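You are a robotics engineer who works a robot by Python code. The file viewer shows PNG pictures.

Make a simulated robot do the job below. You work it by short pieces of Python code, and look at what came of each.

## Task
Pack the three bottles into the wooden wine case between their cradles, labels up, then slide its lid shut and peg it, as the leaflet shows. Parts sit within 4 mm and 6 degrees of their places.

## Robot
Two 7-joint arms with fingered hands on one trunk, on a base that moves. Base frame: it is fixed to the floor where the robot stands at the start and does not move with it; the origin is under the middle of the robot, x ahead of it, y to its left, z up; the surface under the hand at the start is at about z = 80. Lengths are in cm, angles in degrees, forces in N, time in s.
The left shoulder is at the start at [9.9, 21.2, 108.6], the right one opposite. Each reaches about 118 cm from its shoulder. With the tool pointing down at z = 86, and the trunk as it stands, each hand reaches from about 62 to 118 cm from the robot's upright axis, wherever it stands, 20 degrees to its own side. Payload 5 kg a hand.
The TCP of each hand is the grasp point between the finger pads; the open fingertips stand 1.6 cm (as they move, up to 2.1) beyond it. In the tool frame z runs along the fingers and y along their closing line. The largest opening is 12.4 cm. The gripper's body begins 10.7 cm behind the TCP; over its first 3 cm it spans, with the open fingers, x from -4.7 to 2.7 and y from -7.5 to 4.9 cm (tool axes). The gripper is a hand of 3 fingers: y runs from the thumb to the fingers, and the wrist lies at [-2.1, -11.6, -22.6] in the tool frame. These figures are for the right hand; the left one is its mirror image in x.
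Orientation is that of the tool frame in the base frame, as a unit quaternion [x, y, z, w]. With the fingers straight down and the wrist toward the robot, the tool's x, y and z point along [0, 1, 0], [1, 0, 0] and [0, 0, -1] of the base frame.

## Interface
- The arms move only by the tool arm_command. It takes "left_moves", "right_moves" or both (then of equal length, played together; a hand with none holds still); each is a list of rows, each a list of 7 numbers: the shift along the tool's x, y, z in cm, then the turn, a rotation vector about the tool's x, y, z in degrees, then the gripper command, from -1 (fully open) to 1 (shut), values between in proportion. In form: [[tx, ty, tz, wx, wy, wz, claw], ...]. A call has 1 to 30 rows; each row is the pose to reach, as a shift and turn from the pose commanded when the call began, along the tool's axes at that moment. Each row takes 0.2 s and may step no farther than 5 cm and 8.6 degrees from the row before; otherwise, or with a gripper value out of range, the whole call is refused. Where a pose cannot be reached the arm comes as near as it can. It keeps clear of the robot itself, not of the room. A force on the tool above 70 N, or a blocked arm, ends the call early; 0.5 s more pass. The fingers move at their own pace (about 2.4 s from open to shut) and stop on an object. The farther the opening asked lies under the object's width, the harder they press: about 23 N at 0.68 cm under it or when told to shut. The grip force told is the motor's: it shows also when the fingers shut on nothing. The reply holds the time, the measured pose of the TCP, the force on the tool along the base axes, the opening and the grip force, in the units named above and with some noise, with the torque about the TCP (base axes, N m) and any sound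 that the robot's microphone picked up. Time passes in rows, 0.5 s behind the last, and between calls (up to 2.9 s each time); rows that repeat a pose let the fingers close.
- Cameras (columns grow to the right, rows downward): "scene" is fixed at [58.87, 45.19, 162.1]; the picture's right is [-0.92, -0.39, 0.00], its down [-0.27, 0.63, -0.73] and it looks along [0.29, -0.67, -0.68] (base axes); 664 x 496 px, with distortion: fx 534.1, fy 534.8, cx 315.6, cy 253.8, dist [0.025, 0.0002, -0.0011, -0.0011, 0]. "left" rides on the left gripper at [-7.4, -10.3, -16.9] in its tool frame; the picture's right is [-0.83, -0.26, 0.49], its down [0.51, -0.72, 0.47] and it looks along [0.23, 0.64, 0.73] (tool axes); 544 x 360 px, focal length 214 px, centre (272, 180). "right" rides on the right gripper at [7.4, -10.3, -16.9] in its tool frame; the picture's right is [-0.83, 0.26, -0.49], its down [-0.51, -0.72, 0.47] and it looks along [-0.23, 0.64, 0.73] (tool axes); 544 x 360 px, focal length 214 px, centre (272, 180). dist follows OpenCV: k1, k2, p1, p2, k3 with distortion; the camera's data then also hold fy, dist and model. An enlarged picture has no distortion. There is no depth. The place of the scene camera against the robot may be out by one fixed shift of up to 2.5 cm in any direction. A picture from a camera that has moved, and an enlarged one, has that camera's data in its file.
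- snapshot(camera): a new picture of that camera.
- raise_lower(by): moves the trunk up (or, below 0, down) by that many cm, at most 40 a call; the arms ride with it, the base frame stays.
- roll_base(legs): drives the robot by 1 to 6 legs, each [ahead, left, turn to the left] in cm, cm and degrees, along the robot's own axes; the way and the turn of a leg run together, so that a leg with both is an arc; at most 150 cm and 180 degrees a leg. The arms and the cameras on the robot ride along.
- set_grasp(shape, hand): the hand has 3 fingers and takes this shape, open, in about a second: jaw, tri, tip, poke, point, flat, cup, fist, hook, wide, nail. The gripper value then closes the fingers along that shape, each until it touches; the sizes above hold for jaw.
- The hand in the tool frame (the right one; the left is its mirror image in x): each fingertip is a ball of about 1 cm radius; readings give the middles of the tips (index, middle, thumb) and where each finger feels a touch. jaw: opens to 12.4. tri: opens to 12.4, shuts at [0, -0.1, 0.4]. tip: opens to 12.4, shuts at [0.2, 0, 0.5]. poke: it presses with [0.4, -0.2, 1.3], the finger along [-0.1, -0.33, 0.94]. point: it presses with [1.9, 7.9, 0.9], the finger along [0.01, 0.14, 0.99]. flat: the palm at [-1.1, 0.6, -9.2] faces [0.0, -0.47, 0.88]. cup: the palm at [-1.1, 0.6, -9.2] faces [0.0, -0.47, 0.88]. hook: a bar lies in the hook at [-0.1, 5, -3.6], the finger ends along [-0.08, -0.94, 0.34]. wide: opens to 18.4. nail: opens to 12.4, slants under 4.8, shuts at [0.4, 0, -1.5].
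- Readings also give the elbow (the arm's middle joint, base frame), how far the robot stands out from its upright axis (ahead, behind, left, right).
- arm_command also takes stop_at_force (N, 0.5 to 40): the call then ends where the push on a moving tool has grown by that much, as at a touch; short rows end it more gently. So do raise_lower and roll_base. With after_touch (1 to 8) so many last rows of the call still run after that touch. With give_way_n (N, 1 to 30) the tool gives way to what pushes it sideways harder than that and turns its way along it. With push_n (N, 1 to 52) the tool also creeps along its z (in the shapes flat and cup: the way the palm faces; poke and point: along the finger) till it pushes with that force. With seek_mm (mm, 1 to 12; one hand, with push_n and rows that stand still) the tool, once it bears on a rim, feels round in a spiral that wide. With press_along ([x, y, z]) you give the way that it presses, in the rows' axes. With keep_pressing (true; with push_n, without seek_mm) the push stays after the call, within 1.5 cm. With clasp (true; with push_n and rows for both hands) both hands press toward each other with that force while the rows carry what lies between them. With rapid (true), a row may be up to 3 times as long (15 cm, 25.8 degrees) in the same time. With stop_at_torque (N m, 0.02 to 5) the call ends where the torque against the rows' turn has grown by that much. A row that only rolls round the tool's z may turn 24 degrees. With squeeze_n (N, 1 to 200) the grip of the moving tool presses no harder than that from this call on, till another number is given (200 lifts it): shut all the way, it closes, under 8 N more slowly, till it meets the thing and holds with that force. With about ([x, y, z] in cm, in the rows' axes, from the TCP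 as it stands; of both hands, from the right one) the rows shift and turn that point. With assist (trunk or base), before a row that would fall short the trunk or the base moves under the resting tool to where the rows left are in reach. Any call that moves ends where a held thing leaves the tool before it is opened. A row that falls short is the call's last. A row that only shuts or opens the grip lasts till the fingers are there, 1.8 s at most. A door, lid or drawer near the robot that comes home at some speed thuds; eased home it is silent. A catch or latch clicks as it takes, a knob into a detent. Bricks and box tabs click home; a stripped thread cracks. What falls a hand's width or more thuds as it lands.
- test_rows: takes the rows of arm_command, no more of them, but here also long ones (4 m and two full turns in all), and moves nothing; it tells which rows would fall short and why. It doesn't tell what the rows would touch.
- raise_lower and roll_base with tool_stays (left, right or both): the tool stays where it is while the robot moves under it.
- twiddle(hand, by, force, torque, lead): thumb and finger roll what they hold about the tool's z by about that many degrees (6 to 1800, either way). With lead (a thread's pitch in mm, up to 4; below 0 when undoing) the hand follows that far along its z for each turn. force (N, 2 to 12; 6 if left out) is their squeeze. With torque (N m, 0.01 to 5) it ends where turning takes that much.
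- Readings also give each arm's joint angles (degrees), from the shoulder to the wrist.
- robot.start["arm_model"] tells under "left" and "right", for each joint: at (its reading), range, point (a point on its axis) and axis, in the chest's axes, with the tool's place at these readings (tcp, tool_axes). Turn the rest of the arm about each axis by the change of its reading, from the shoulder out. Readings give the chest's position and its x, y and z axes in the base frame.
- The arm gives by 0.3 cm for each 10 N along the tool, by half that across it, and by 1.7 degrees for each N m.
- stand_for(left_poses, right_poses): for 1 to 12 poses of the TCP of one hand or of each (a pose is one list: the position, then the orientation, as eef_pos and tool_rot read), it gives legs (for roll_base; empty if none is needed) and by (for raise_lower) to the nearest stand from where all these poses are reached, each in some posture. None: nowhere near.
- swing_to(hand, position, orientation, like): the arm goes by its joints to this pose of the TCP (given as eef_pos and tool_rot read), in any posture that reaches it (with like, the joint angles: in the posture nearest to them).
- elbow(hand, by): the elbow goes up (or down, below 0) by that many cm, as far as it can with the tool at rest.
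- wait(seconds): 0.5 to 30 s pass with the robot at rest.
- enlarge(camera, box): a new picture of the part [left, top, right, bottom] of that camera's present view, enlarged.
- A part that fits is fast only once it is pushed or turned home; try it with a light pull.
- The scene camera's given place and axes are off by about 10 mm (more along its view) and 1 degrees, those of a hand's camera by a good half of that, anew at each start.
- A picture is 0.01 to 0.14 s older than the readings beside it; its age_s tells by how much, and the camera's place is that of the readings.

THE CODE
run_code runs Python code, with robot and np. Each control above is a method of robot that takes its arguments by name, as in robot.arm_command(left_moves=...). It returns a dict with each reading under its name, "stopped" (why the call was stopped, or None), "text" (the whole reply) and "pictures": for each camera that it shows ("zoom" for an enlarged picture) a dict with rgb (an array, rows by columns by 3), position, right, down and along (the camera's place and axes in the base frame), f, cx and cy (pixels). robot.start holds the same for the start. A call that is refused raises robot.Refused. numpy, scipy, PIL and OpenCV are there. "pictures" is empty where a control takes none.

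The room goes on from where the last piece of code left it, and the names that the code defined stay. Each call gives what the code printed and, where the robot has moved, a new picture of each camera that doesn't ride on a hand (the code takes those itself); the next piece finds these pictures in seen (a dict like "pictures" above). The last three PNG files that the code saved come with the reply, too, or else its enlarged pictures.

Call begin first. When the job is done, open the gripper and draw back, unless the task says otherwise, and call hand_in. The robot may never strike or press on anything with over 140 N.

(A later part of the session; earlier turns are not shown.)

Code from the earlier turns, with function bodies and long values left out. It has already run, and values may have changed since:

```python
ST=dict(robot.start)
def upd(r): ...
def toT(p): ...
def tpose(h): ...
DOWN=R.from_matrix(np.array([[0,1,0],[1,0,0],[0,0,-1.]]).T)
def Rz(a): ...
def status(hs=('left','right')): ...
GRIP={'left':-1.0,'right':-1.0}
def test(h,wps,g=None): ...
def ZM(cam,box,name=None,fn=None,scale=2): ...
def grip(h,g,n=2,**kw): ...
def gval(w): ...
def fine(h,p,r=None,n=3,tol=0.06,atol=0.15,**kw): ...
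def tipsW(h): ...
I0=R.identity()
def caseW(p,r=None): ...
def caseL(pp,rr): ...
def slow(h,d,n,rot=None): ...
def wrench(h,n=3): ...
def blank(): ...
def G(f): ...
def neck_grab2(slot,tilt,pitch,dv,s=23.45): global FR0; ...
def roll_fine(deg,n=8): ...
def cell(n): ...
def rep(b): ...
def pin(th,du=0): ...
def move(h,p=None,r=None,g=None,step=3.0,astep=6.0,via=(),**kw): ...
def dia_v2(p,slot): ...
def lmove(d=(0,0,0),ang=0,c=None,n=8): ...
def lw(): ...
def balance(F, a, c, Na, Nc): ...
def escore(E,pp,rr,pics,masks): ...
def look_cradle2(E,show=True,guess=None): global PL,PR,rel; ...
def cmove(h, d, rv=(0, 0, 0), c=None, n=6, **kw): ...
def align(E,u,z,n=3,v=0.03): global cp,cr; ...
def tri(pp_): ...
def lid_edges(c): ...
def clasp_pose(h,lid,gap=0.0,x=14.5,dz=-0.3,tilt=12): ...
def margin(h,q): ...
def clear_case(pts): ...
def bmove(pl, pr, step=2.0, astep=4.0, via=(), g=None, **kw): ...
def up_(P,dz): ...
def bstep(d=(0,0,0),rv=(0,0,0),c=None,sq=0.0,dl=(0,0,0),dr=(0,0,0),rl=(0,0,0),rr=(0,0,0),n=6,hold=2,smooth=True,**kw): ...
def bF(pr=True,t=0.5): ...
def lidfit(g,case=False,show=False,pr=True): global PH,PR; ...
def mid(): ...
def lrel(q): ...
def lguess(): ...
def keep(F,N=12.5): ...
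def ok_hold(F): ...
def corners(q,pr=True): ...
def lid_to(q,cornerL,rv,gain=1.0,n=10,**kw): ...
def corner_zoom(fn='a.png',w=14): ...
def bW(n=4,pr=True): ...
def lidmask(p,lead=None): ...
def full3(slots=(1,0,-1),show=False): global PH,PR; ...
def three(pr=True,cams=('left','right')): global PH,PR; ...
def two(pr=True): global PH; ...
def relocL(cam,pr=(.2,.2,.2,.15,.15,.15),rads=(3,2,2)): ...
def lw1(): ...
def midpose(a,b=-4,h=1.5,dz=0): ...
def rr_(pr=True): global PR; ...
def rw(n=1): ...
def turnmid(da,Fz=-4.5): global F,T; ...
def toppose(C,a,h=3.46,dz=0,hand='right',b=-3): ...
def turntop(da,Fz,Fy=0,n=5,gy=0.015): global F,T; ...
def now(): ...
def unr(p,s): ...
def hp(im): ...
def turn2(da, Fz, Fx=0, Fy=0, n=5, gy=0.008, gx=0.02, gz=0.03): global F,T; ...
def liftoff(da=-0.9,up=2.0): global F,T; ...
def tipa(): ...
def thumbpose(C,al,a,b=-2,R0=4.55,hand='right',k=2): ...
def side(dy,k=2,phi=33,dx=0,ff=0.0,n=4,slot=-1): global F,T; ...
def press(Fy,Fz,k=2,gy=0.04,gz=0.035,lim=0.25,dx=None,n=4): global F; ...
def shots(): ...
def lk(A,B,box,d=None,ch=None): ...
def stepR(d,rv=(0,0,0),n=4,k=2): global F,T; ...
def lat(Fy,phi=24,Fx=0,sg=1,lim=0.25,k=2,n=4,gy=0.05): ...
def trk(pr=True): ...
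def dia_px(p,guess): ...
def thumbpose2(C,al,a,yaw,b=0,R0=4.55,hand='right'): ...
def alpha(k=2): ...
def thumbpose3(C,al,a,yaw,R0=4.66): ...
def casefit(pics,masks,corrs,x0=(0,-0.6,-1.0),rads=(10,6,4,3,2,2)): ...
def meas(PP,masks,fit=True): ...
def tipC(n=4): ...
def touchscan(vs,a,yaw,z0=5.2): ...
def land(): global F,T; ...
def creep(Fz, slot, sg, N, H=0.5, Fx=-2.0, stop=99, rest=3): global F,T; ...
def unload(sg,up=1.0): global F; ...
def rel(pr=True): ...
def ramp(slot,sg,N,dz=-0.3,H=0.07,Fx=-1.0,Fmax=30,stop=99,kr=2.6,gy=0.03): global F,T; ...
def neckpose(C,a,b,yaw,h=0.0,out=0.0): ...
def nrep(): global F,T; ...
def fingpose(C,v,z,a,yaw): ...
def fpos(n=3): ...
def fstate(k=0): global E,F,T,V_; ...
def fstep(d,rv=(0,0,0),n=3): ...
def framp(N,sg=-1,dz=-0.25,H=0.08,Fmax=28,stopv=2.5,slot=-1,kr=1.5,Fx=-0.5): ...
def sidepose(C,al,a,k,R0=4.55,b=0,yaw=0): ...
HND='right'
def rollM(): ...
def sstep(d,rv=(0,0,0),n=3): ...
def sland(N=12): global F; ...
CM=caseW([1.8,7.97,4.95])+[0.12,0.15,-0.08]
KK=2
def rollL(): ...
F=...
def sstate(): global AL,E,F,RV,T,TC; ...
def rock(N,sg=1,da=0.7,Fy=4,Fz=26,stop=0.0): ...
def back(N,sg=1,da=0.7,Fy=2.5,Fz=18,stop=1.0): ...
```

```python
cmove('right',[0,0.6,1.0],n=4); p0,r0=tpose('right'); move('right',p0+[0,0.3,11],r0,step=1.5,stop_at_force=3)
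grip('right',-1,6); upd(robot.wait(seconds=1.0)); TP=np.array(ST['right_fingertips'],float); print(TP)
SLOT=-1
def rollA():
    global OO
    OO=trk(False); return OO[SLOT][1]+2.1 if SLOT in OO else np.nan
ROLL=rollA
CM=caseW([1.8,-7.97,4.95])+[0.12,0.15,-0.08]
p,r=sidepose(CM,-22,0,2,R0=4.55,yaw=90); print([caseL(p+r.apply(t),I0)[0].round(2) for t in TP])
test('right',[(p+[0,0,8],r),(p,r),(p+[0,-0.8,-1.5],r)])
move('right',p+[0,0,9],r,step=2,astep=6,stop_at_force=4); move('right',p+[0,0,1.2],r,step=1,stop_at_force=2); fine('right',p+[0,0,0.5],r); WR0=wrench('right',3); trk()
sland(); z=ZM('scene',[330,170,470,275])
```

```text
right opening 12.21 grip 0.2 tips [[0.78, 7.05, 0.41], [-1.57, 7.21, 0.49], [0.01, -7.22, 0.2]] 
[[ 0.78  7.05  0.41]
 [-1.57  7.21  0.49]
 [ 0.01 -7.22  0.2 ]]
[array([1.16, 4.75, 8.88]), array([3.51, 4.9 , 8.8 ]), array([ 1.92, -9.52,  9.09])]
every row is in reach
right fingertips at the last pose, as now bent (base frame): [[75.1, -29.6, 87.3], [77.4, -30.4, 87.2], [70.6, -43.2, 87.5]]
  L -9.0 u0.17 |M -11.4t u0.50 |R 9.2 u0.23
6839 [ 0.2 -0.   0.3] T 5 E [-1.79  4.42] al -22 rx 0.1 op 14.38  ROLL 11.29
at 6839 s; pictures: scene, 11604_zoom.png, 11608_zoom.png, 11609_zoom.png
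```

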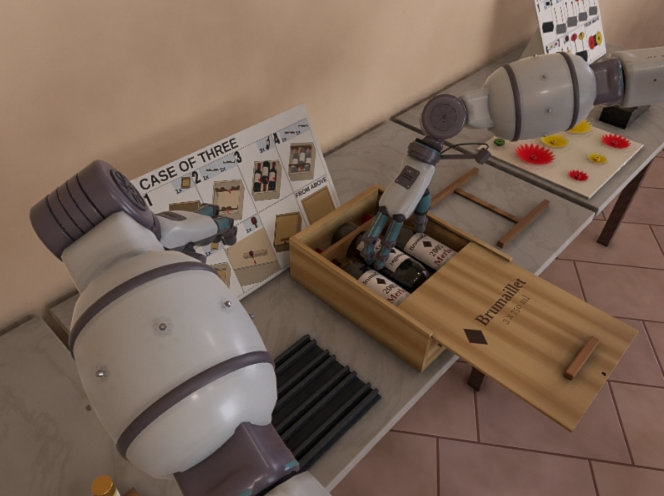

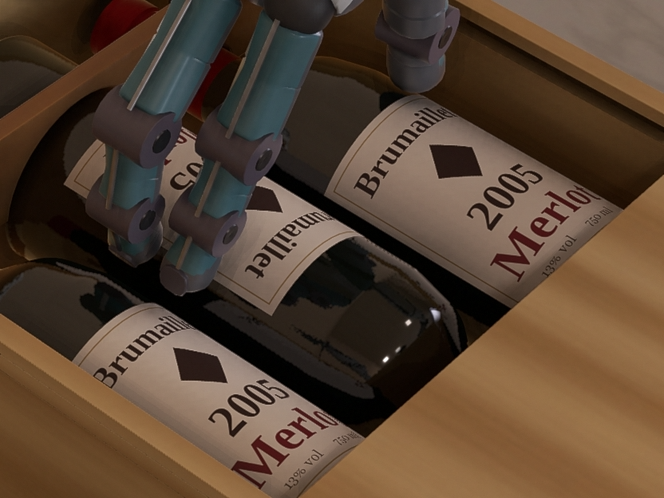

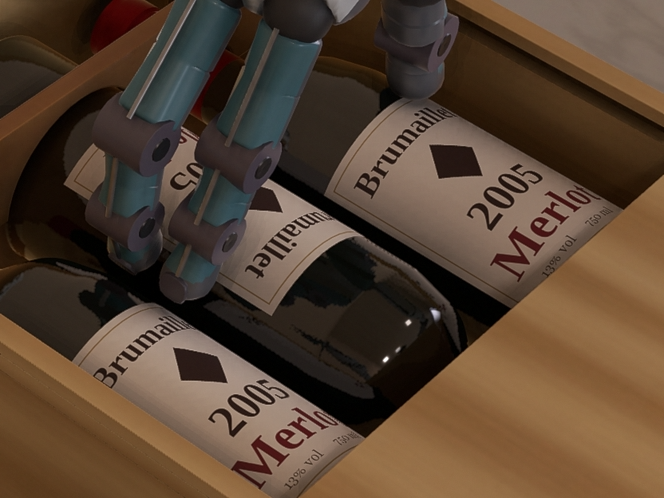

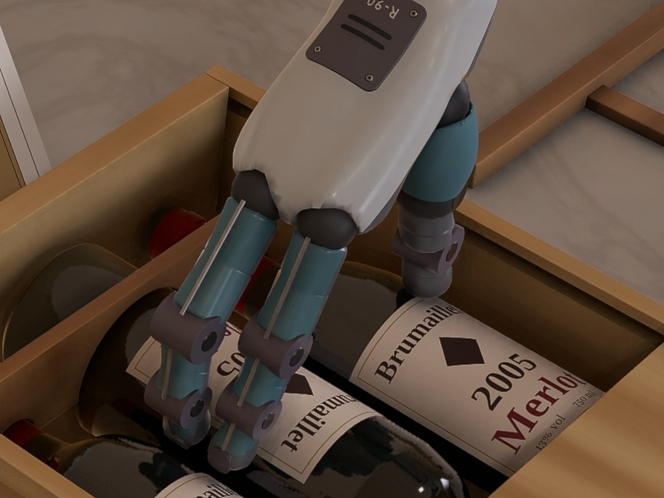

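```python
def sland(N=12):
    global F
    for i in range(N):
        slow(HND,[0,0,-0.15],2); F=toT(ST[HND+'_force'])-WR0[0]
        if F[2]>2.5 or (ST[HND+'_touch'] and ST[HND+'_touch'][KK] is not None): break
    sstate()
def flip(N,sg,H=0.03,dz=-0.22,Fmax=27,kr=2.0):
    # sg=+1: thumb on the -V shoulder (roll falls)
    for i in range(N):
        sstep([np.clip(F[0]*0.04,-.08,.08),np.clip((F[1]+sg*H*F[2])*0.05,-.12,.12),dz],(-sg*dz*kr,0,0))
        if not sg*RV>2.5 or F[2]>Fmax or abs(AL)>37: break
sland(); flip(8,1); blank()
```

```text
6841 [-0.  -0.1  0.6] T 1 E [-1.86  4.16] al -24 rx -0.0 op 14.47  c(al -24 r 3.51 d[0.4 1. ]) ROLL 11.26
6844 [ 0.8 -3.4  2.8] T 7 E [-1.55  4.16] al -20 rx -0.0 op 14.11  c(al -22 r 3.44 d[0.3 1. ]) ROLL 11.51
6847 [ 0.1 -1.9  4.8] T 5 E [-1.55  4.06] al -21 rx 0.3 op 14.12  c(al -23 r 3.51 d[0.2 0.8]) ROLL 11.34
6850 [ 0.3 -1.2  7.2] T -2 E [-1.83  4.  ] al -25 rx 0.6 op 14.12  c(al -26 r 3.66 d[0.2 0.7]) ROLL 10.20
6853 [ 0.1 -1.4  9.4] T -4 E [-1.84  3.94] al -25 rx 0.9 op 14.16  c(al -26 r 3.58 d[0.2 0.7]) ROLL 10.26
6855 [-0.5 -1.6 12. ] T -10 E [-1.71  4.04] al -23 rx 1.0 op 14.20  c(al -24 r 3.68 d[0.2 0.7]) ROLL 8.78
6858 [-0.5 -1.6 14.3] T -12 E [-1.96  3.96] al -26 rx 1.2 op 14.21  c(al -29 r 3.57 d[0.2 0.8]) ROLL 7.16
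6861 [ 0.5 -0.7 17.2] T -22 E [-2.06  3.82] al -28 rx 1.1 op 14.25  c(al -29 r 3.54 d[0.3 0.7]) ROLL 6.52
6864 [ 1.3 -1.9 19.4] T -25 E [-2.04  3.82] al -28 rx 1.6 op 14.21  c(al -30 r 3.56 d[0.2 0.7]) ROLL 6.21
at 6865 s; pictures: scene, z.png
```

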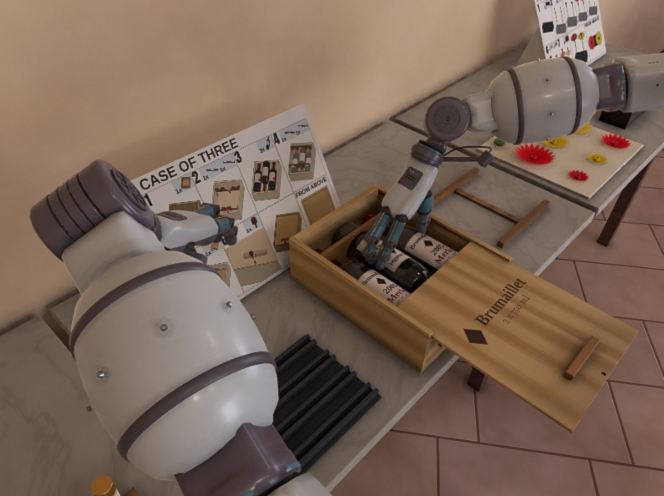

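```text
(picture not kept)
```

```python
flip(6,1,H=0.0,dz=-0.1,Fmax=28); blank()
```

```text
6869 [ 1.7 -1.5 19.9] T -24 E [-2.27  3.75] al -31 rx 1.7 op 14.30  c(al -31 r 3.69 d[0.4 0.6]) ROLL 5.23
6872 [ 0.8 -0.9 21.6] T -26 E [-2.41  3.62] al -34 rx 1.8 op 14.34  c(al -32 r 3.58 d[0.5 0.6]) ROLL -4.73
at 6873 s; pictures: scene, z.png
```

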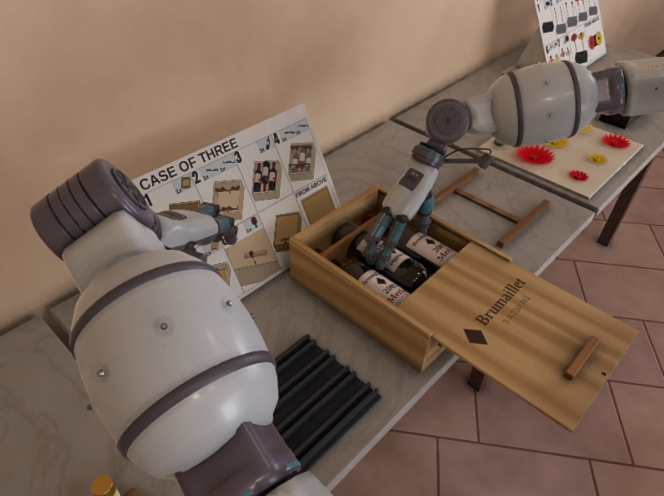

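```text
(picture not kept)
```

```python
sstate(); sstate(); print(OO, ST['right_touch']); blank()
```

```text
6875 [-3.2 -5.7 11. ] T -9 E [-2.78  3.03] al -43 rx 2.7 op 14.55  c(al -40 r 3.59 d[0.4 0.3]) ROLL -5.57
6877 [-3.6 -5.6 11.3] T -8 E [-2.79  3.03] al -43 rx 2.6 op 14.55  c(al -42 r 3.62 d[0.3 0.4]) ROLL -5.66
{1: (0.15819733471159325, -9.59876385194668), 0: (0.5037491213530302, -10.983959632511148), -1: (0.2354935706454592, -7.759083600416001)} [None, None, [0.02, -7.05, 0.48]]
at 6878 s; pictures: scene, z.png
```

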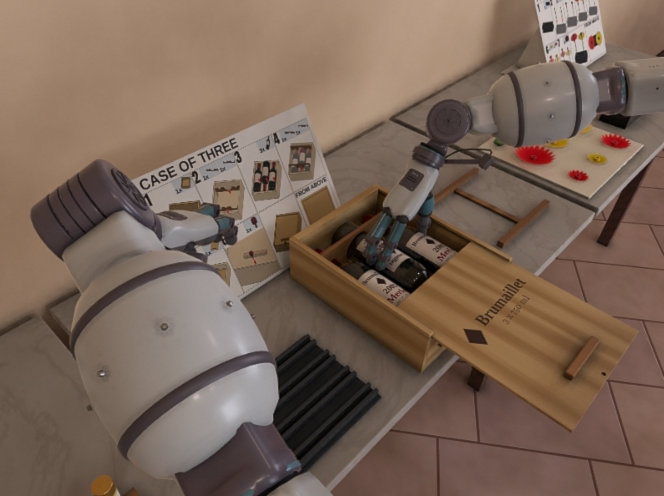

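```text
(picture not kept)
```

```python
for i in range(6):
    sstep([np.clip(F[0]*0.06,-.15,.15),np.clip((F[1]+0.4*F[2])*0.05-0.08,-.2,.12),0.3],(-0.5,0,0))
    if TC[2] is None: break
cmove('right',[0,0,1.5],n=4); trk()
p0,r0=tpose('right'); move('right',p0+[0,0,12],r0,step=2,stop_at_force=4); trk()
move('right',[81,-14,105],Rz(-90)*DOWN,via=[([80,-16,104],Rz(45)*DOWN),([80,-16,104],Rz(0)*DOWN),([80,-16,104],Rz(-45)*DOWN)],astep=8,stop_at_force=5)
grip('right',gval(8.0),6); upd(robot.wait(seconds=1.0)); TP=np.array(ST['right_fingertips'],float); print(TP,ST['right_opening'])
CM=caseW([1.8,-7.97,4.95])+[0.2,0.15,0.17]
p,r=sidepose(CM,24,32,2,R0=4.6,yaw=-90); print(p,[caseL(p+r.apply(t),I0)[0].round(2) for t in TP])
test('right',[(p+[0,-1,11],r),(p,r),(p+[0,0.8,-1.5],r)]); status('right'); trk(); blank()
```

```text
6882 [-2.  -4.1  6.4] T -5 E [-2.82  3.  ] al -43 rx 2.6 op 14.43  c(al -45 r 3.49 d[0.3 0.5]) ROLL -5.59
6885 [ 0.9 -3.7  3.8] T 3 E [-2.6  3.1] al -40 rx 2.5 op 14.21  c(al -43 r 3.54 d[0.2 0.5]) ROLL -5.32
6888 [ 0.6 -1.7  2.2] T 2 E [-2.68  3.26] al -39 rx 2.2 op 14.13  c(al -40 r 3.54 d[0.4 0.6]) ROLL -4.94
6891 [-0.1 -1.   0.7] T 5 E [-2.59  3.36] al -38 rx 2.1 op 14.02  c(al -37 r 3.49 d[0.5 0.6]) ROLL -5.61
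6894 [-0.1 -0.2  0.4] T 3 E [-2.99  3.71] al -39 rx 1.3 op 14.38  ROLL -5.78
  L -9.7 u0.16 |M -11.1t u0.50 |R -7.9 u0.22
  L -9.7 u0.16 |M -10.9 u0.50 |R -8.0 u0.22
right opening 8.1 grip 0.0 tips [[0.88, 4.92, 0.46], [-1.47, 4.89, 0.55], [-0.01, -5.04, 0.38]] 
[[ 0.88  4.92  0.46]
 [-1.47  4.89  0.55]
 [-0.01 -5.04  0.38]] 8.1
[ 81.68 -14.46  86.87] [array([  2.88, -14.35,   3.98]), array([  0.53, -14.28,   3.92]), array([ 2.  , -5.95,  9.32])]
every row is in reach
right fingertips at the last pose, as now bent (base frame): [[70.4, -46.7, 82.4], [68.2, -45.8, 82.4], [72.7, -38.5, 87.8]]
right p [ 80.84 -14.07 104.77] rv/DOWN [  0.07   0.11 -89.85] F [ 0.22 -0.02  0.5 ] T [-0.01 -0.02 -0.03] open 8.1 grip 0.1
    q [125.7, 18.6, -114.6, 82.4, 87.6, -104.3, 148.7] elbow [ 53.32 -37.02 139.8 ]
  L -9.7 u0.16 |M -10.9 u0.50 |R -8.0 u0.22
at 6913 s; pictures: scene, z.png
```

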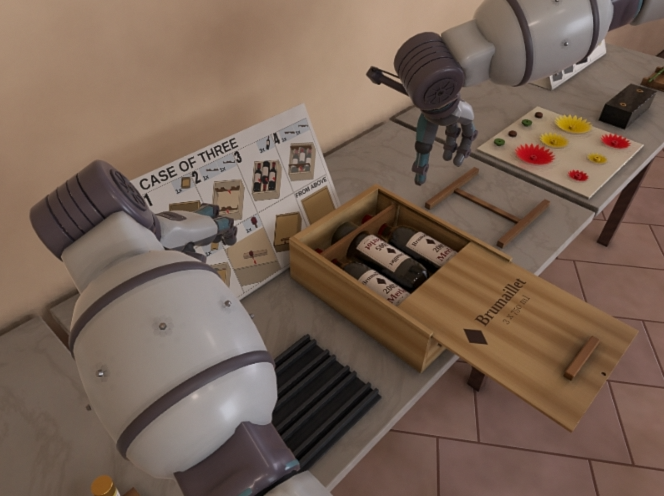

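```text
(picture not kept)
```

```python
p,r=sidepose(CM,26,32,2,R0=4.6,yaw=-90)
move('right',p+[0,-1.4,12],r,step=2,astep=6,stop_at_force=4)
move('right',p+[0,-1.4,2.0],r,step=1.2,stop_at_force=3); fine('right',p+[0,-0.4,0.9],r); WR0=wrench('right',4); trk()
for i in range(10):
    slow('right',[0,0.12,0],2); F=toT(ST['right_force'])-WR0[0]
    if F[1]<-1.5 and ST['right_touch']: break
sstate(); print(i)
for j in range(3):
    upd(robot.wait(seconds=0.5)); p_,r_=tpose('right')
    print([None if t is None else (p_+r_.apply(t)-CM).round(2) for t in (ST['right_touch'] or [])],(tipsW('right')[2]-CM).round(2))
z=ZM('scene',[350,160,500,275])
```

```text
L -9.7 u0.16 |M -10.9 u0.50 |R -8.0 u0.22
6932 [ 0.5 -2.5  0.6] T 1 E [2.25 5.07] al 24 rx 31.9 op 10.05 WW ROLL -6.10
4
[array([ 0.92, -5.42, -0.34]), array([-1.43, -5.38, -0.37]), None] [0.02 2.25 5.07]
[array([ 1.  , -5.36, -0.32]), array([-1.36, -5.37, -0.38]), None] [-0.01  2.26  5.06]
[array([ 0.95, -5.43, -0.38]), array([-1.4 , -5.39, -0.22]), None] [0.01 2.23 5.08]
at 6933 s; pictures: scene, 11687_zoom.png, 11694_zoom.png, 11698_zoom.png
```

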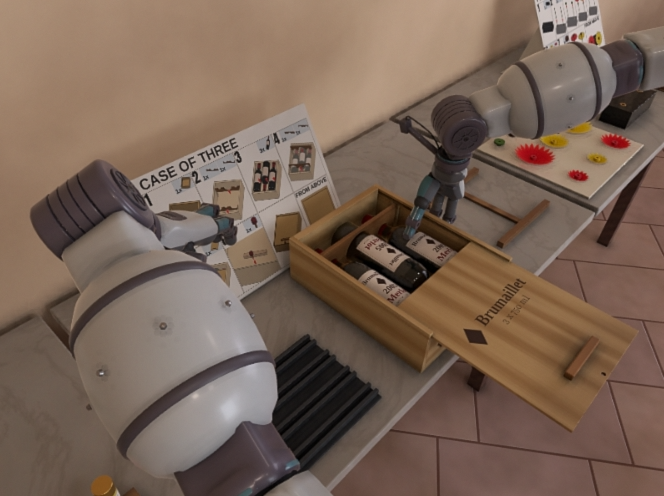

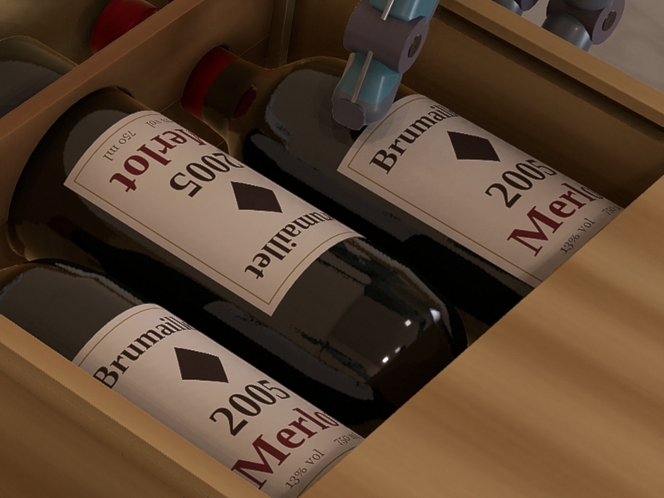

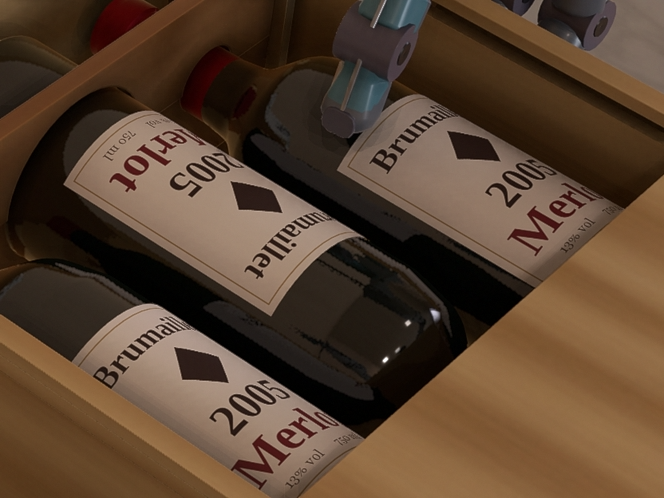

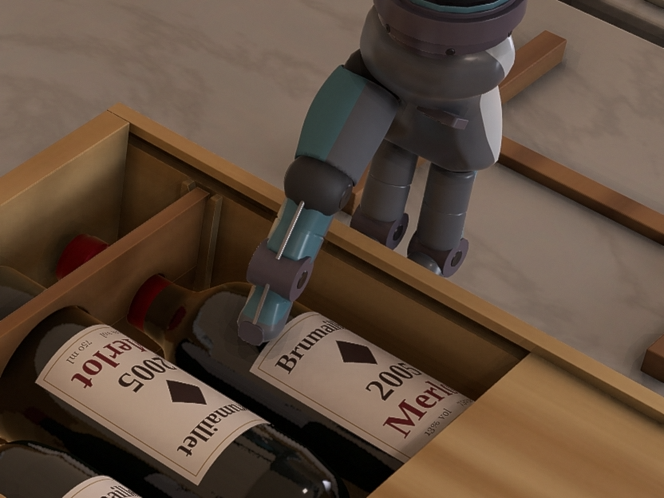

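```python
cmove('right',[0,-0.5,0],n=3)
p,r=sidepose(CM,24.5,33.7,2,R0=4.55,yaw=-90); move('right',p+[0,-0.05,0.7],r,step=0.5,astep=2); fine('right',p+[0,0,0.4],r,n=2); WR0=wrench('right',3)
sland()
for i in range(3):
    sstep([np.clip(F[0]*0.04,-.08,.08),np.clip((F[1]-0.05*F[2])*0.05+0.04,-.12,.12),-0.16])
    if F[2]>7: break
for i in range(7):
    sstep([np.clip(F[0]*0.04,-.08,.08),np.clip((F[1]+9)*0.05,-.12,.16),np.clip((F[2]-11)*0.04,-.12,.05)])
    if F[1]<-8 or RV>0.5: break
blank()
```

```text
6943 [0.1 0.1 1.6] T 0 E [1.92 4.22] al 24 rx 33.8 op 10.18  c(al 28 r 3.70 d[0.7 0.7]) ROLL -6.51
6944 [-0.3  0.8  2.9] T 4 E [1.82 4.23] al 23 rx 33.9 op 10.07  c(al 26 r 3.73 d[0.6 0.6]) ROLL -6.50
6946 [-0.8  0.2  4.3] T 3 E [2.   3.98] al 27 rx 33.8 op 10.02 W c(al 29 r 3.66 d[0.6 0.5]) ROLL -5.39
6948 [-0.7 -0.5  5.6] T 9 E [2.1  4.04] al 27 rx 34.1 op 10.14 W c(al 30 r 3.65 d[0.7 0.6]) ROLL -4.23
6950 [ 0.4 -1.   7.6] T 7 E [2.07 4.06] al 27 rx 34.0 op 10.16 WW c(al 28 r 3.67 d[0.7 0.5]) ROLL -4.03
6952 [ 0.  -4.   8.4] T -5 E [2.18 3.96] al 29 rx 33.9 op 10.13 WW c(al 30 r 3.62 d[0.8 0.5]) ROLL -3.13
6953 [-0.  -7.  10.6] T 1 E [2.25 3.86] al 30 rx 33.8 op 10.13 WW c(al 31 r 3.69 d[0.7 0.4]) ROLL -2.37
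6955 [-1.1 -7.9 11.9] T 1 E [2.31 3.95] al 30 rx 34.0 op 10.09 WW c(al 31 r 3.73 d[0.8 0.4]) ROLL -2.14
6957 [ 1.6 -7.9 10.5] T -7 E [2.23 3.82] al 30 rx 33.8 op 10.12 WW c(al 31 r 3.69 d[0.6 0.3]) ROLL -2.29
6958 [ 0.8 -9.4  9.8] T 5 E [2.22 3.8 ] al 30 rx 33.9 op 10.11 WW c(al 30 r 3.61 d[0.7 0.3]) ROLL -2.04
at 6958 s; pictures: scene, z.png
```

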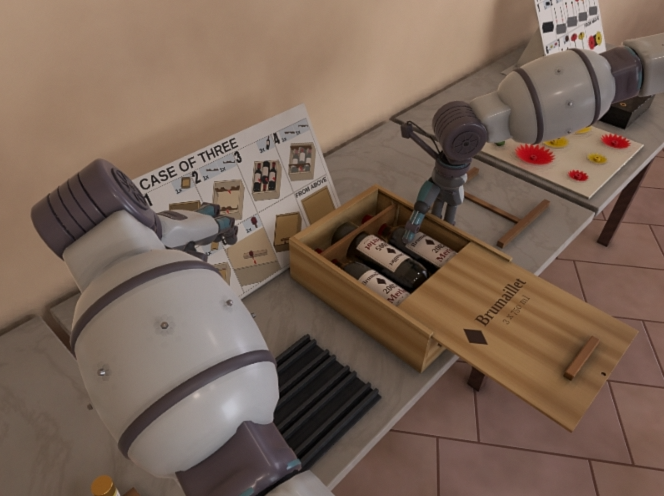

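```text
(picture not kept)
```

```python
REFO={1:-9.7,0:-10.9,-1:-8.0}
def rollB():
    global OO,SH
    OO=trk(False); d=[OO[s][1]-REFO[s] for s in OO if s!=SLOT]; SH=np.mean(d) if d else 0.0
    print('[%s]'%' '.join('%.1f'%x for x in d),end=' ')
    return OO[SLOT][1]+2.1-SH if SLOT in OO else np.nan
ROLL=rollB
rock(7,sg=-1,da=0.4,Fy=10,Fz=13,stop=-1.6); blank()
```

```text
[0.2 0.3] 6960 [ -2.7 -10.8  11.9] T -13 E [2.33 3.89] al 31 rx 33.6 op 10.09 WW c(al 34 r 3.72 d[0.7 0.5]) ROLL -2.28
[0.2 0.3] 6962 [ -0.2 -10.5  13.2] T -1 E [2.38 3.9 ] al 31 rx 33.4 op 10.11 WW c(al 32 r 3.69 d[0.8 0.4]) ROLL -2.22
[0.2 0.3] 6963 [-0.5 -9.7 13.4] T 7 E [2.41 3.96] al 31 rx 33.2 op 10.18 WW c(al 31 r 3.76 d[0.8 0.3]) ROLL -2.02
[0.2 0.3] 6965 [ 0.3 -9.7 12.1] T 27 E [2.33 3.89] al 31 rx 32.8 op 10.01 WW c(al 30 r 3.75 d[0.7 0.3]) ROLL -1.92
[0.2 0.3] 6967 [ 0.2 -9.8 14.2] T 25 E [2.42 3.88] al 32 rx 32.4 op 10.12 WW c(al 31 r 3.85 d[0.7 0.3]) ROLL -1.85
[0.3 0.3] 6968 [  1.  -10.7  12. ] T 30 E [2.45 3.85] al 33 rx 31.7 op 10.09 WW c(al 32 r 3.80 d[0.7 0.3]) ROLL -1.79
[0.3 0.4] 6970 [  1.  -10.9  12.3] T 26 E [2.45 3.77] al 33 rx 31.5 op 10.20 WW c(al 32 r 3.63 d[0.8 0.3]) ROLL -1.49
at 6970 s; pictures: scene, z.png
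```

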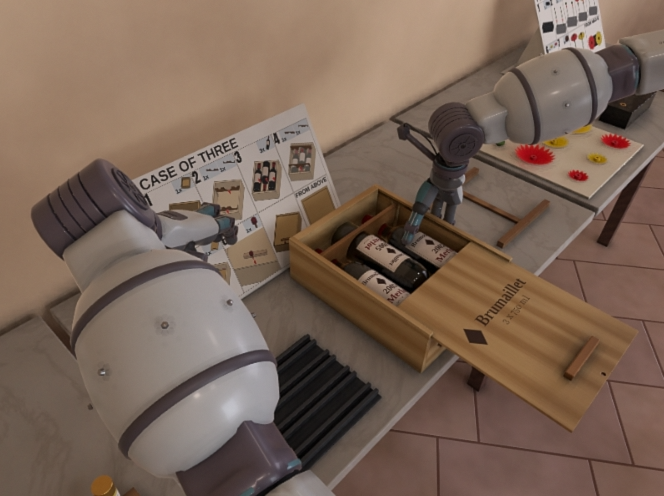

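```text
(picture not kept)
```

```python
for i in range(10):
    Rp=RV; rock(1,sg=-1,da=0.3,Fy=10.5,Fz=14,stop=-1.6)
    if RV-Rp>0.6: sstate()
    if RV>1.3: break
blank()
```

```text
[0.4 0.5] 6972 [ 0.1 -8.4 10.5] T -36 E [2.4  3.43] al 35 rx 30.4 op 9.91 WW c(al 37 r 3.64 d[0.5 0.3]) ROLL -1.25
[0.4 0.5] 6976 [-1.8 -7.   6.8] T -28 E [2.75 3.3 ] al 40 rx 29.9 op 10.30 WW c(al 37 r 3.65 d[0.7 0.1]) ROLL -1.57
[0.2 0.4] 6978 [-0.6 -7.9  7.8] T -47 E [2.7  3.13] al 41 rx 29.3 op 10.12 WW c(al 39 r 3.61 d[0.5 0.1]) ROLL -2.09
[0.0 0.2] 6980 [ 0.6 -8.8  7.8] T -48 E [2.77 3.01] al 43 rx 29.3 op 10.16 WW c(al 40 r 3.58 d[0.5 0. ]) ROLL -2.43
[-0.3 -0.1] 6983 [ 0.8 -9.9  9.9] T -50 E [2.75 2.83] al 44 rx 28.7 op 9.97 WW c(al 43 r 3.51 d[0.4 0.1]) ROLL -2.30
[-0.3 -0.1] 6986 [-0.8 -9.4  9.4] T -63 E [2.95 2.65] al 48 rx 28.2 op 10.14 WW c(al 45 r 3.39 d[ 0.6 -0. ]) ROLL -2.72
[-0.3 -0.1] 6987 [  0.2 -10.4  10. ] T -64 E [2.91 2.68] al 47 rx 27.9 op 10.10 WW c(al 47 r 3.50 d[0.5 0.1]) ROLL -3.14
[-0.3 -0.1] 6989 [  0.1 -11.7  11.3] T -74 E [2.82 2.67] al 47 rx 27.6 op 10.05 WW c(al 45 r 3.47 d[0.4 0. ]) ROLL -3.42
[-0.3 -0.1] 6991 [  0.7 -11.4  11.6] T -51 E [2.93 2.57] al 49 rx 27.5 op 10.02 WW c(al 47 r 3.46 d[ 0.5 -0. ]) ROLL -3.21
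[-0.3 -0.1] 6993 [-0.5 -9.9 12.3] T -80 E [3.01 2.45] al 51 rx 26.8 op 10.01 WW c(al 49 r 3.57 d[ 0.3 -0. ]) ROLL -3.37
at 6993 s; pictures: scene, z.png
```

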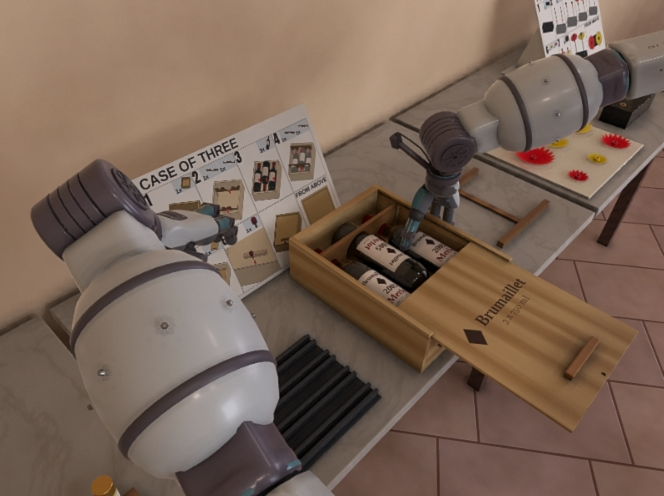

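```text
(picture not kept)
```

```python
for i in range(3): sstep([np.clip(F[0]*0.04,-.08,.08),np.clip((F[1]+3)*0.05,-.25,.12),0.3])
for i in range(4):
    sstep([0,np.clip((F[1]+1)*0.05,-.25,.12)-0.05,0.45],(0.6,0,0))
    if TC[2] is None: break
cmove('right',[0,-0.6,0.9],n=4); sstate(); trk(); print(ST['right_fingertips']); blank()
```

```text
[-0.4 -0.2] 6994 [-0.7 -5.8  7.7] T -58 E [2.93 2.51] al 49 rx 27.1 op 10.15 WW c(al 46 r 3.38 d[ 0.5 -0.1]) ROLL -3.77
[-0.4 -0.2] 6996 [ 1.5 -3.7  0.8] T -24 E [2.91 2.76] al 46 rx 27.3 op 10.14 WW c(al 44 r 3.49 d[0.6 0. ]) ROLL -5.75
[-0.4 -0.2] 6998 [ 1.7 -4.2 -1. ] T -11 E [2.72 2.66] al 46 rx 27.7 op 9.94 WW c(al 43 r 3.27 d[0.5 0. ]) ROLL -7.73
[-0.4 -0.2] 7000 [-0.6 -3.2 -3.1] T -4 E [2.64 2.99] al 41 rx 28.3 op 9.88 WW c(al 39 r 3.41 d[0.6 0.1]) ROLL -9.01
[-0.3 -0.1] 7002 [ 0.1 -3.   0.5] T -3 E [2.6 3.6] al 36 rx 28.7 op 10.00 WW ROLL -7.47
[-0.5 -0.2] 7004 [-0.2  0.  -0.1] T 0 E [2.05 4.54] al 24 rx 28.9 op 10.13  ROLL -7.46
  L -10.2 u0.14 |M -11.1 u0.51 |R -10.0 u0.20
[[0.91, 4.99, 0.5], [-1.57, 5.05, 0.44], [-0.04, -5.11, 0.45]]
at 7004 s; pictures: scene, z.png
```

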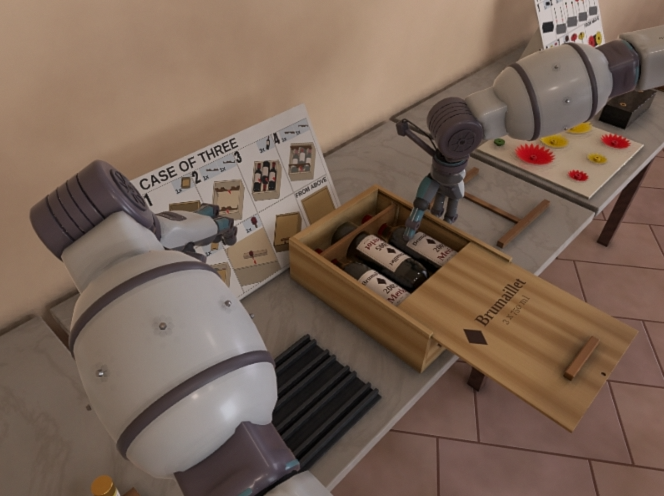

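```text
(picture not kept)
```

```python
TP=np.array(ST['right_fingertips'],float)
p,r=sidepose(CM,23,35.2,2,R0=4.55,yaw=-90); move('right',p+[0,-0.15,0.9],r,step=0.5,astep=2); fine('right',p+[0,0,0.4],r,n=2); WR0=wrench('right',3)
o=trk(); REFO={s:o[s][1] for s in o}
sland()
for i in range(4):
    sstep([np.clip(F[0]*0.04,-.08,.08),np.clip((F[1]-0.05*F[2])*0.05+0.03,-.12,.12),-0.2])
    if F[2]>8: break
for i in range(8):
    sstep([np.clip(F[0]*0.04,-.08,.08),np.clip((F[1]+10)*0.05,-.12,.16),np.clip((F[2]-22)*0.05,-.18,.05)])
    if (F[1]<-9 and F[2]>20.5) or RV>0.5 or AL>33: break
blank()
```

```text
L -10.2 u0.14 |M -11.2 u0.51 |R -9.9 u0.20
[0.1 0.1] 7011 [ 0.2  0.1 -0.3] T -1 E [1.81 4.22] al 23 rx 35.0 op 10.13  c(al 26 r 3.53 d[0.8 0.7]) ROLL -7.90
[0.1 0.1] 7013 [ 0.  -0.2  1.2] T 0 E [1.84 4.07] al 24 rx 35.1 op 10.06  c(al 26 r 3.63 d[0.7 0.5]) ROLL -7.92
[0.2 0.1] 7014 [ 0.6 -0.3  3.8] T 6 E [1.81 4.1 ] al 24 rx 35.3 op 10.07  c(al 27 r 3.62 d[0.6 0.6]) ROLL -6.85
[0.2 0.1] 7016 [0.2 0.1 5.3] T 12 E [2.05 4.04] al 27 rx 35.5 op 10.17  c(al 30 r 3.63 d[0.7 0.6]) ROLL -7.10
[0.2 0.1] 7017 [-0.2  0.3  8.2] T 13 E [2.1  3.91] al 28 rx 35.7 op 10.19 W c(al 30 r 3.72 d[0.6 0.4]) ROLL -6.08
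[0.2 0.1] 7019 [-0.7 -0.4 10.7] T 5 E [1.95 3.98] al 26 rx 35.9 op 10.01 WW c(al 31 r 3.70 d[0.5 0.6]) ROLL -4.89
[0.2 0.1] 7021 [-1.4 -2.4 13.8] T 5 E [2.01 3.98] al 27 rx 35.8 op 10.12 WW c(al 28 r 3.64 d[0.7 0.4]) ROLL -4.58
[0.2 0.1] 7022 [ 0.  -4.  17.5] T 0 E [2.06 3.95] al 28 rx 35.8 op 10.18 WW c(al 29 r 3.64 d[0.7 0.5]) ROLL -3.51
[0.3 0.2] 7024 [-0.  -7.  21.3] T -4 E [2.15 3.86] al 29 rx 35.9 op 10.18 WW c(al 31 r 3.59 d[0.7 0.5]) ROLL -3.29
[0.3 0.2] 7026 [-0.3 -8.8 22.1] T 4 E [2.14 3.99] al 28 rx 35.9 op 10.09 WW c(al 31 r 3.74 d[0.6 0.5]) ROLL -3.11
[0.3 0.2] 7028 [-0.6 -9.1 21. ] T -4 E [2.2  3.97] al 29 rx 35.8 op 10.15 WW c(al 30 r 3.75 d[0.7 0.4]) ROLL -3.29
at 7028 s; pictures: scene, z.png
```

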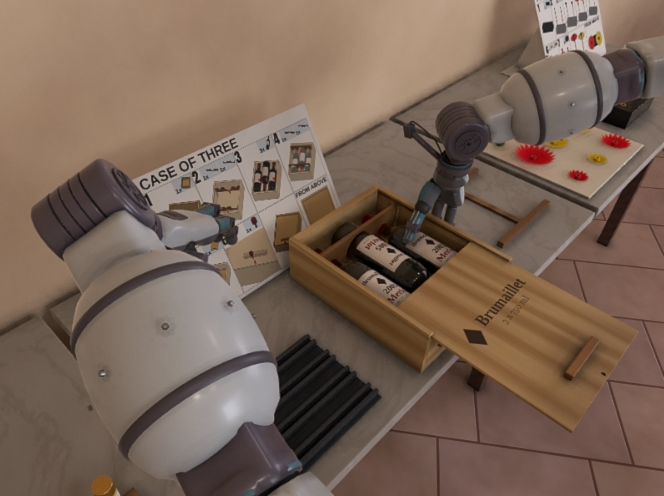

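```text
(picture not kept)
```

```python
def rock2(N,sg,da,Fy,Fz,goal,amax=36.5):
    for i in range(N):
        Rp=RV; Fp=F[2]; rock(1,sg=sg,da=da,Fy=Fy,Fz=Fz,stop=0)
        if abs(RV-Rp)>0.6: sstate()
        if not sg*RV>goal or F[2]<Fp-3.5 or abs(AL)>amax+max(0,-sg*(RV-R00))*0.6: break
R00=RV
rock2(9,-1,0.4,10.5,22,-1.3); blank()
```

```text
[0.3 0.2] 7029 [  0.3 -10.1  21. ] T 10 E [2.3  3.88] al 31 rx 35.3 op 10.23 WW c(al 31 r 3.77 d[0.7 0.3]) ROLL -3.20
[0.4 0.3] 7031 [ -0.4 -11.4  21.2] T 16 E [2.34 3.88] al 31 rx 35.2 op 10.25 WW c(al 30 r 3.63 d[0.9 0.3]) ROLL -3.03
[0.4 0.3] 7032 [ -0.6 -11.8  21. ] T 13 E [2.35 3.87] al 31 rx 35.0 op 10.21 WW c(al 31 r 3.82 d[0.6 0.3]) ROLL -2.68
[0.3 0.3] 7034 [  1.5 -11.   22.8] T 14 E [2.21 3.81] al 30 rx 34.7 op 10.03 WW c(al 32 r 3.69 d[0.6 0.4]) ROLL -2.53
[0.4 0.3] 7036 [ 0.7 -9.4 20.8] T 32 E [2.38 3.96] al 31 rx 34.2 op 10.16 WW c(al 30 r 3.79 d[0.8 0.3]) ROLL -2.34
[0.4 0.3] 7038 [  0.8 -11.1  22.6] T 31 E [2.33 4.01] al 30 rx 33.5 op 10.13 WW c(al 32 r 3.81 d[0.7 0.5]) ROLL -2.10
[0.4 0.4] 7040 [ -1.6 -11.8  20.2] T -41 E [2.16 3.66] al 31 rx 33.4 op 9.89 WW c(al 30 r 3.76 d[0.5 0.2]) ROLL -2.44
[0.6 0.4] 7042 [ 0.8 -7.7 15. ] T -75 E [2.76 3.16] al 41 rx 31.3 op 10.23 WW c(al 38 r 3.66 d[ 0.6 -0. ]) ROLL -1.49
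[0.5 0.3] 7043 [ 0.9 -5.6 11.7] T -75 E [2.66 2.84] al 43 rx 31.1 op 10.29 WW c(al 37 r 3.31 d[ 0.7 -0.2]) ROLL -2.20
at 7043 s; pictures: scene, z.png
```

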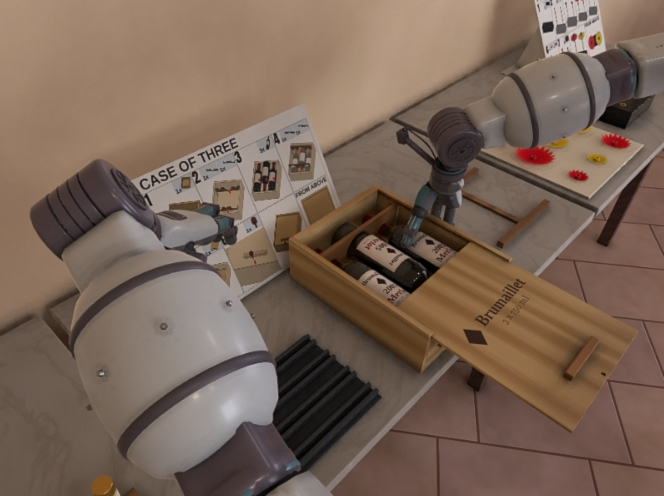

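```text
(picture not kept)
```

```python
def release(sg):
    for i in range(6):
        if F[2]<5 and abs(F[1])<3.5: break
        sstep([np.clip(F[0]*0.05,-.12,.12),np.clip((F[1]-sg*2)*0.05,-.25,.25),np.clip((F[2]-3)*0.045,0,.35)],(sg*np.clip((F[2]-3)*0.06,0,0.5),0,0))
    g0=GRIP[HND]; grip(HND,gval(9.4),4); cmove(HND,[0,0,1.6],n=4); cmove(HND,[0,sg*0.8,0.2],n=3); grip(HND,g0,5); sstate(); trk()
release(-1); blank()
```

```text
[0.5 0.2] 7044 [ 1.2 -1.9  5.2] T -23 E [2.64 2.95] al 42 rx 31.2 op 10.07 WW c(al 40 r 3.65 d[0.3 0. ]) ROLL -2.56
[0.4 0.1] 7046 [ 1.5 -1.2  2.7] T -31 E [2.61 3.02] al 41 rx 30.9 op 10.09 WW c(al 39 r 3.59 d[ 0.4 -0. ]) ROLL -3.19
right opening 9.25 grip 0.1 tips [[0.84, 5.62, 0.51], [-1.55, 5.74, 0.48], [-0.05, -5.71, 0.25]] 
right opening 7.89 grip 0.0 tips [[0.97, 4.97, 0.49], [-1.52, 5.02, 0.4], [0.0, -5.02, 0.25]] 
[0.3 0.1] 7053 [ 0.   0.5 -0.2] T 0 E [1.89 4.75] al 22 rx 31.0 op 10.01  ROLL -3.50
  L -10.0 u0.12 |M -11.0 u0.51 |R -5.4 u0.21
at 7053 s; pictures: scene, z.png
```

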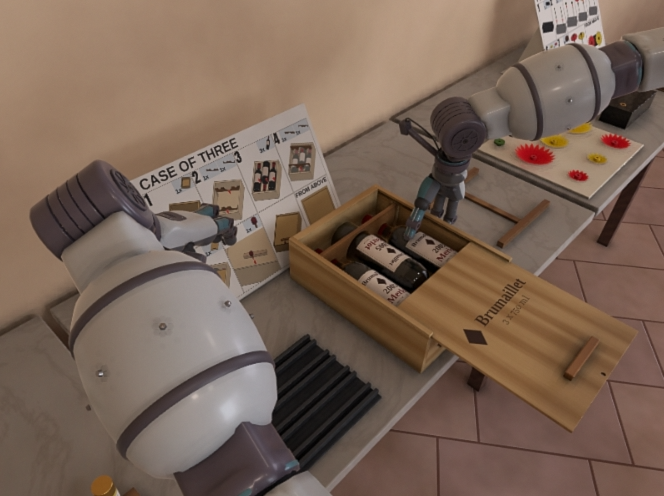

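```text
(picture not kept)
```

```python
cmove('right',[0,-0.5,1.0],n=4); p0,r0=tpose('right'); move('right',p0+[0,-0.3,11],r0,step=1.5,stop_at_force=3)
grip('right',-1,6); upd(robot.wait(seconds=1.0)); TP=np.array(ST['right_fingertips'],float); print(TP)
SLOT=1; o=trk(); REFO={s:o[s][1] for s in o}
CM=caseW([1.8,7.97,4.95])+[0.2,0.15,0.17]
p,r=sidepose(CM,24,0,2,R0=4.55,yaw=-90); print([caseL(p+r.apply(t),I0)[0].round(2) for t in TP])
test('right',[(p+[0,0,8],r),(p,r),(p+[0,0.8,-1.5],r)])
move('right',p+[0,0,9],r,step=2,astep=6,stop_at_force=4); move('right',p+[0,0,1.2],r,step=1,stop_at_force=2); fine('right',p+[0,0,0.5],r); WR0=wrench('right',3); trk()
sland(); z=ZM('scene',[310,180,450,305])
```

```text
right opening 11.87 grip 0.1 tips [[0.99, 7.09, 0.39], [-1.53, 7.17, 0.45], [0.07, -7.29, 0.21]] 
[[ 0.99  7.09  0.39]
 [-1.53  7.17  0.45]
 [ 0.07 -7.29  0.21]]
  L -10.0 u0.12 |M -11.0 u0.50 |R -5.4 u0.20
[array([ 2.91, -4.41,  9.1 ]), array([ 0.39, -4.49,  9.04]), array([2.  , 9.97, 9.28])]
every row is in reach
right fingertips at the last pose, as now bent (base frame): [[73.7, -37.5, 87.4], [71.5, -36.6, 87.3], [78.1, -23.8, 87.6]]
  L -9.9 u0.12 |M -11.1 u0.50 |R -5.3 u0.20
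[-0.0 -0.2] 7083 [0.2 0.  0.1] T 3 E [1.85 4.39] al 23 rx -0.1 op 14.45  c(al 26 r 3.74 d[0.2 1. ]) ROLL -7.45
at 7083 s; pictures: scene, 11911_zoom.png, 11915_zoom.png, 11916_zoom.png
```

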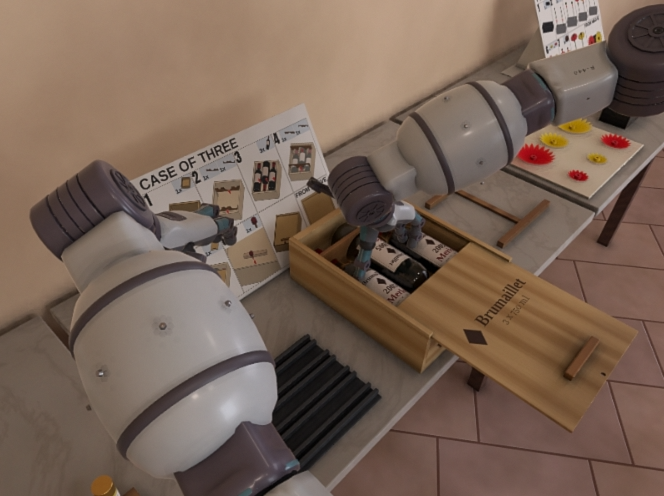

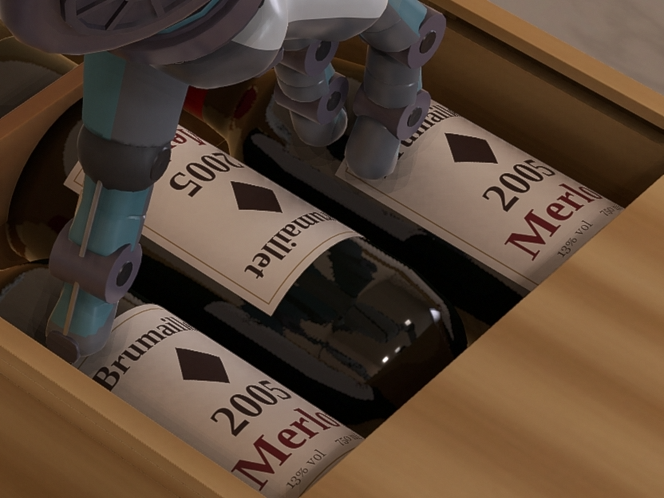

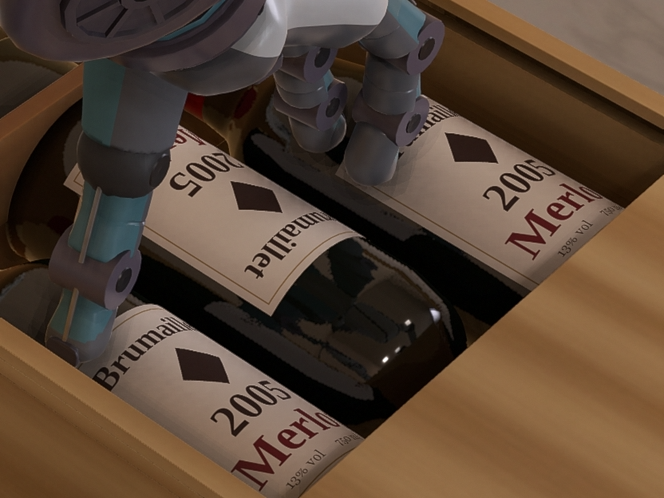

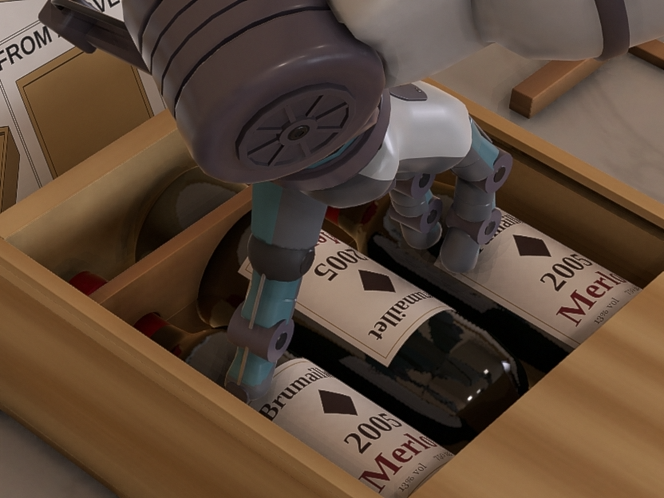

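```python
def flip(N,sg,H=0.03,dz=-0.22,Fmax=27,kr=2.0,goal=0.0):
    for i in range(N):
        sstep([np.clip(F[0]*0.04,-.08,.08),np.clip((F[1]+sg*H*F[2])*0.05,-.12,.12),dz],(-sg*dz*kr,0,0))
        if not sg*RV>goal or F[2]>Fmax or abs(AL)>36 or TC[0] is not None or TC[1] is not None: break
flip(8,-1,Fmax=14,goal=1.5)
if RV<-1.5: flip(6,-1,H=0.0,dz=-0.08,Fmax=24,goal=1.5)
sstate(); blank()
```

```text
[-0.1 -0.2] 7085 [-0.8  1.5  2.5] T -4 E [1.64 4.16] al 21 rx -0.2 op 14.09  c(al 24 r 3.58 d[0.2 0.9]) ROLL -7.86
[-0.1 -0.2] 7088 [0.2 0.2 5.5] T 4 E [1.62 4.21] al 21 rx -0.2 op 14.04  c(al 25 r 3.63 d[0.1 0.9]) ROLL -7.41
[-0.1 -0.1] 7091 [0.7 0.9 6.8] T 5 E [1.65 4.16] al 22 rx -0.6 op 14.08  c(al 25 r 3.48 d[0.2 1. ]) ROLL -7.07
[-0.1 -0.1] 7094 [-0.2  0.2  9.1] T 7 E [1.6  4.12] al 21 rx -0.8 op 13.97  c(al 25 r 3.56 d[0.1 0.9]) ROLL -6.16
[-0.1 -0.1] 7096 [-0.3  0.8 12.6] T 12 E [1.71 4.13] al 22 rx -0.8 op 13.97  c(al 26 r 3.65 d[0.1 0.8]) ROLL -5.91
[-0.1 -0.1] 7100 [ 0.1  0.3 15.5] T 23 E [1.79 3.94] al 24 rx -1.1 op 14.15  c(al 27 r 3.58 d[0.2 0.7]) ROLL -4.09
[-0.1 -0.2] 7102 [ 1.1  0.5 15.7] T 21 E [1.8  4.06] al 24 rx -1.1 op 14.12  c(al 26 r 3.60 d[0.2 0.8]) ROLL -3.42
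[-0.1 -0.2] 7105 [ 1.   0.6 16.7] T 25 E [1.82 3.9 ] al 25 rx -0.9 op 13.99  c(al 27 r 3.65 d[0.2 0.6]) ROLL -2.91
[-0.1 -0.2] 7108 [-0.4  0.1 18. ] T 30 E [1.94 3.83] al 27 rx -1.2 op 14.13  c(al 30 r 3.56 d[0.1 0.8]) ROLL -2.74
[-0.1 -0.2] 7111 [-2.   0.3 18.5] T 31 E [1.98 3.88] al 27 rx -1.3 op 14.16  c(al 29 r 3.61 d[0.2 0.7]) ROLL -2.65
[-0.1 -0.2] 7113 [-0.9 -1.  20.1] T 37 E [2.01 4.03] al 26 rx -1.1 op 14.16  c(al 28 r 3.68 d[0.3 0.8]) ROLL -2.51
[-0.1 -0.2] 7116 [-0.5 -0.1 20.5] T 35 E [1.86 3.98] al 25 rx -1.1 op 14.10  c(al 27 r 3.55 d[0.3 0.8]) ROLL -2.48
[-0.1 -0.2] 7118 [-0.7 -0.3 19.8] T 40 E [1.86 4.11] al 24 rx -1.3 op 14.10  c(al 28 r 3.72 d[0.1 0.8]) ROLL -2.46
at 7119 s; pictures: scene, z.png
```

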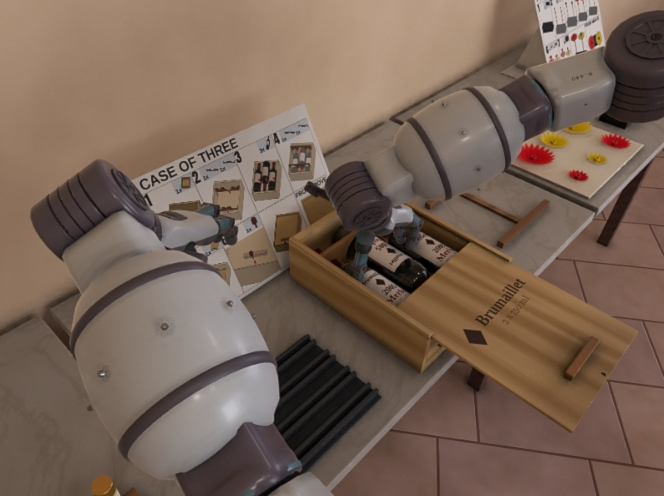

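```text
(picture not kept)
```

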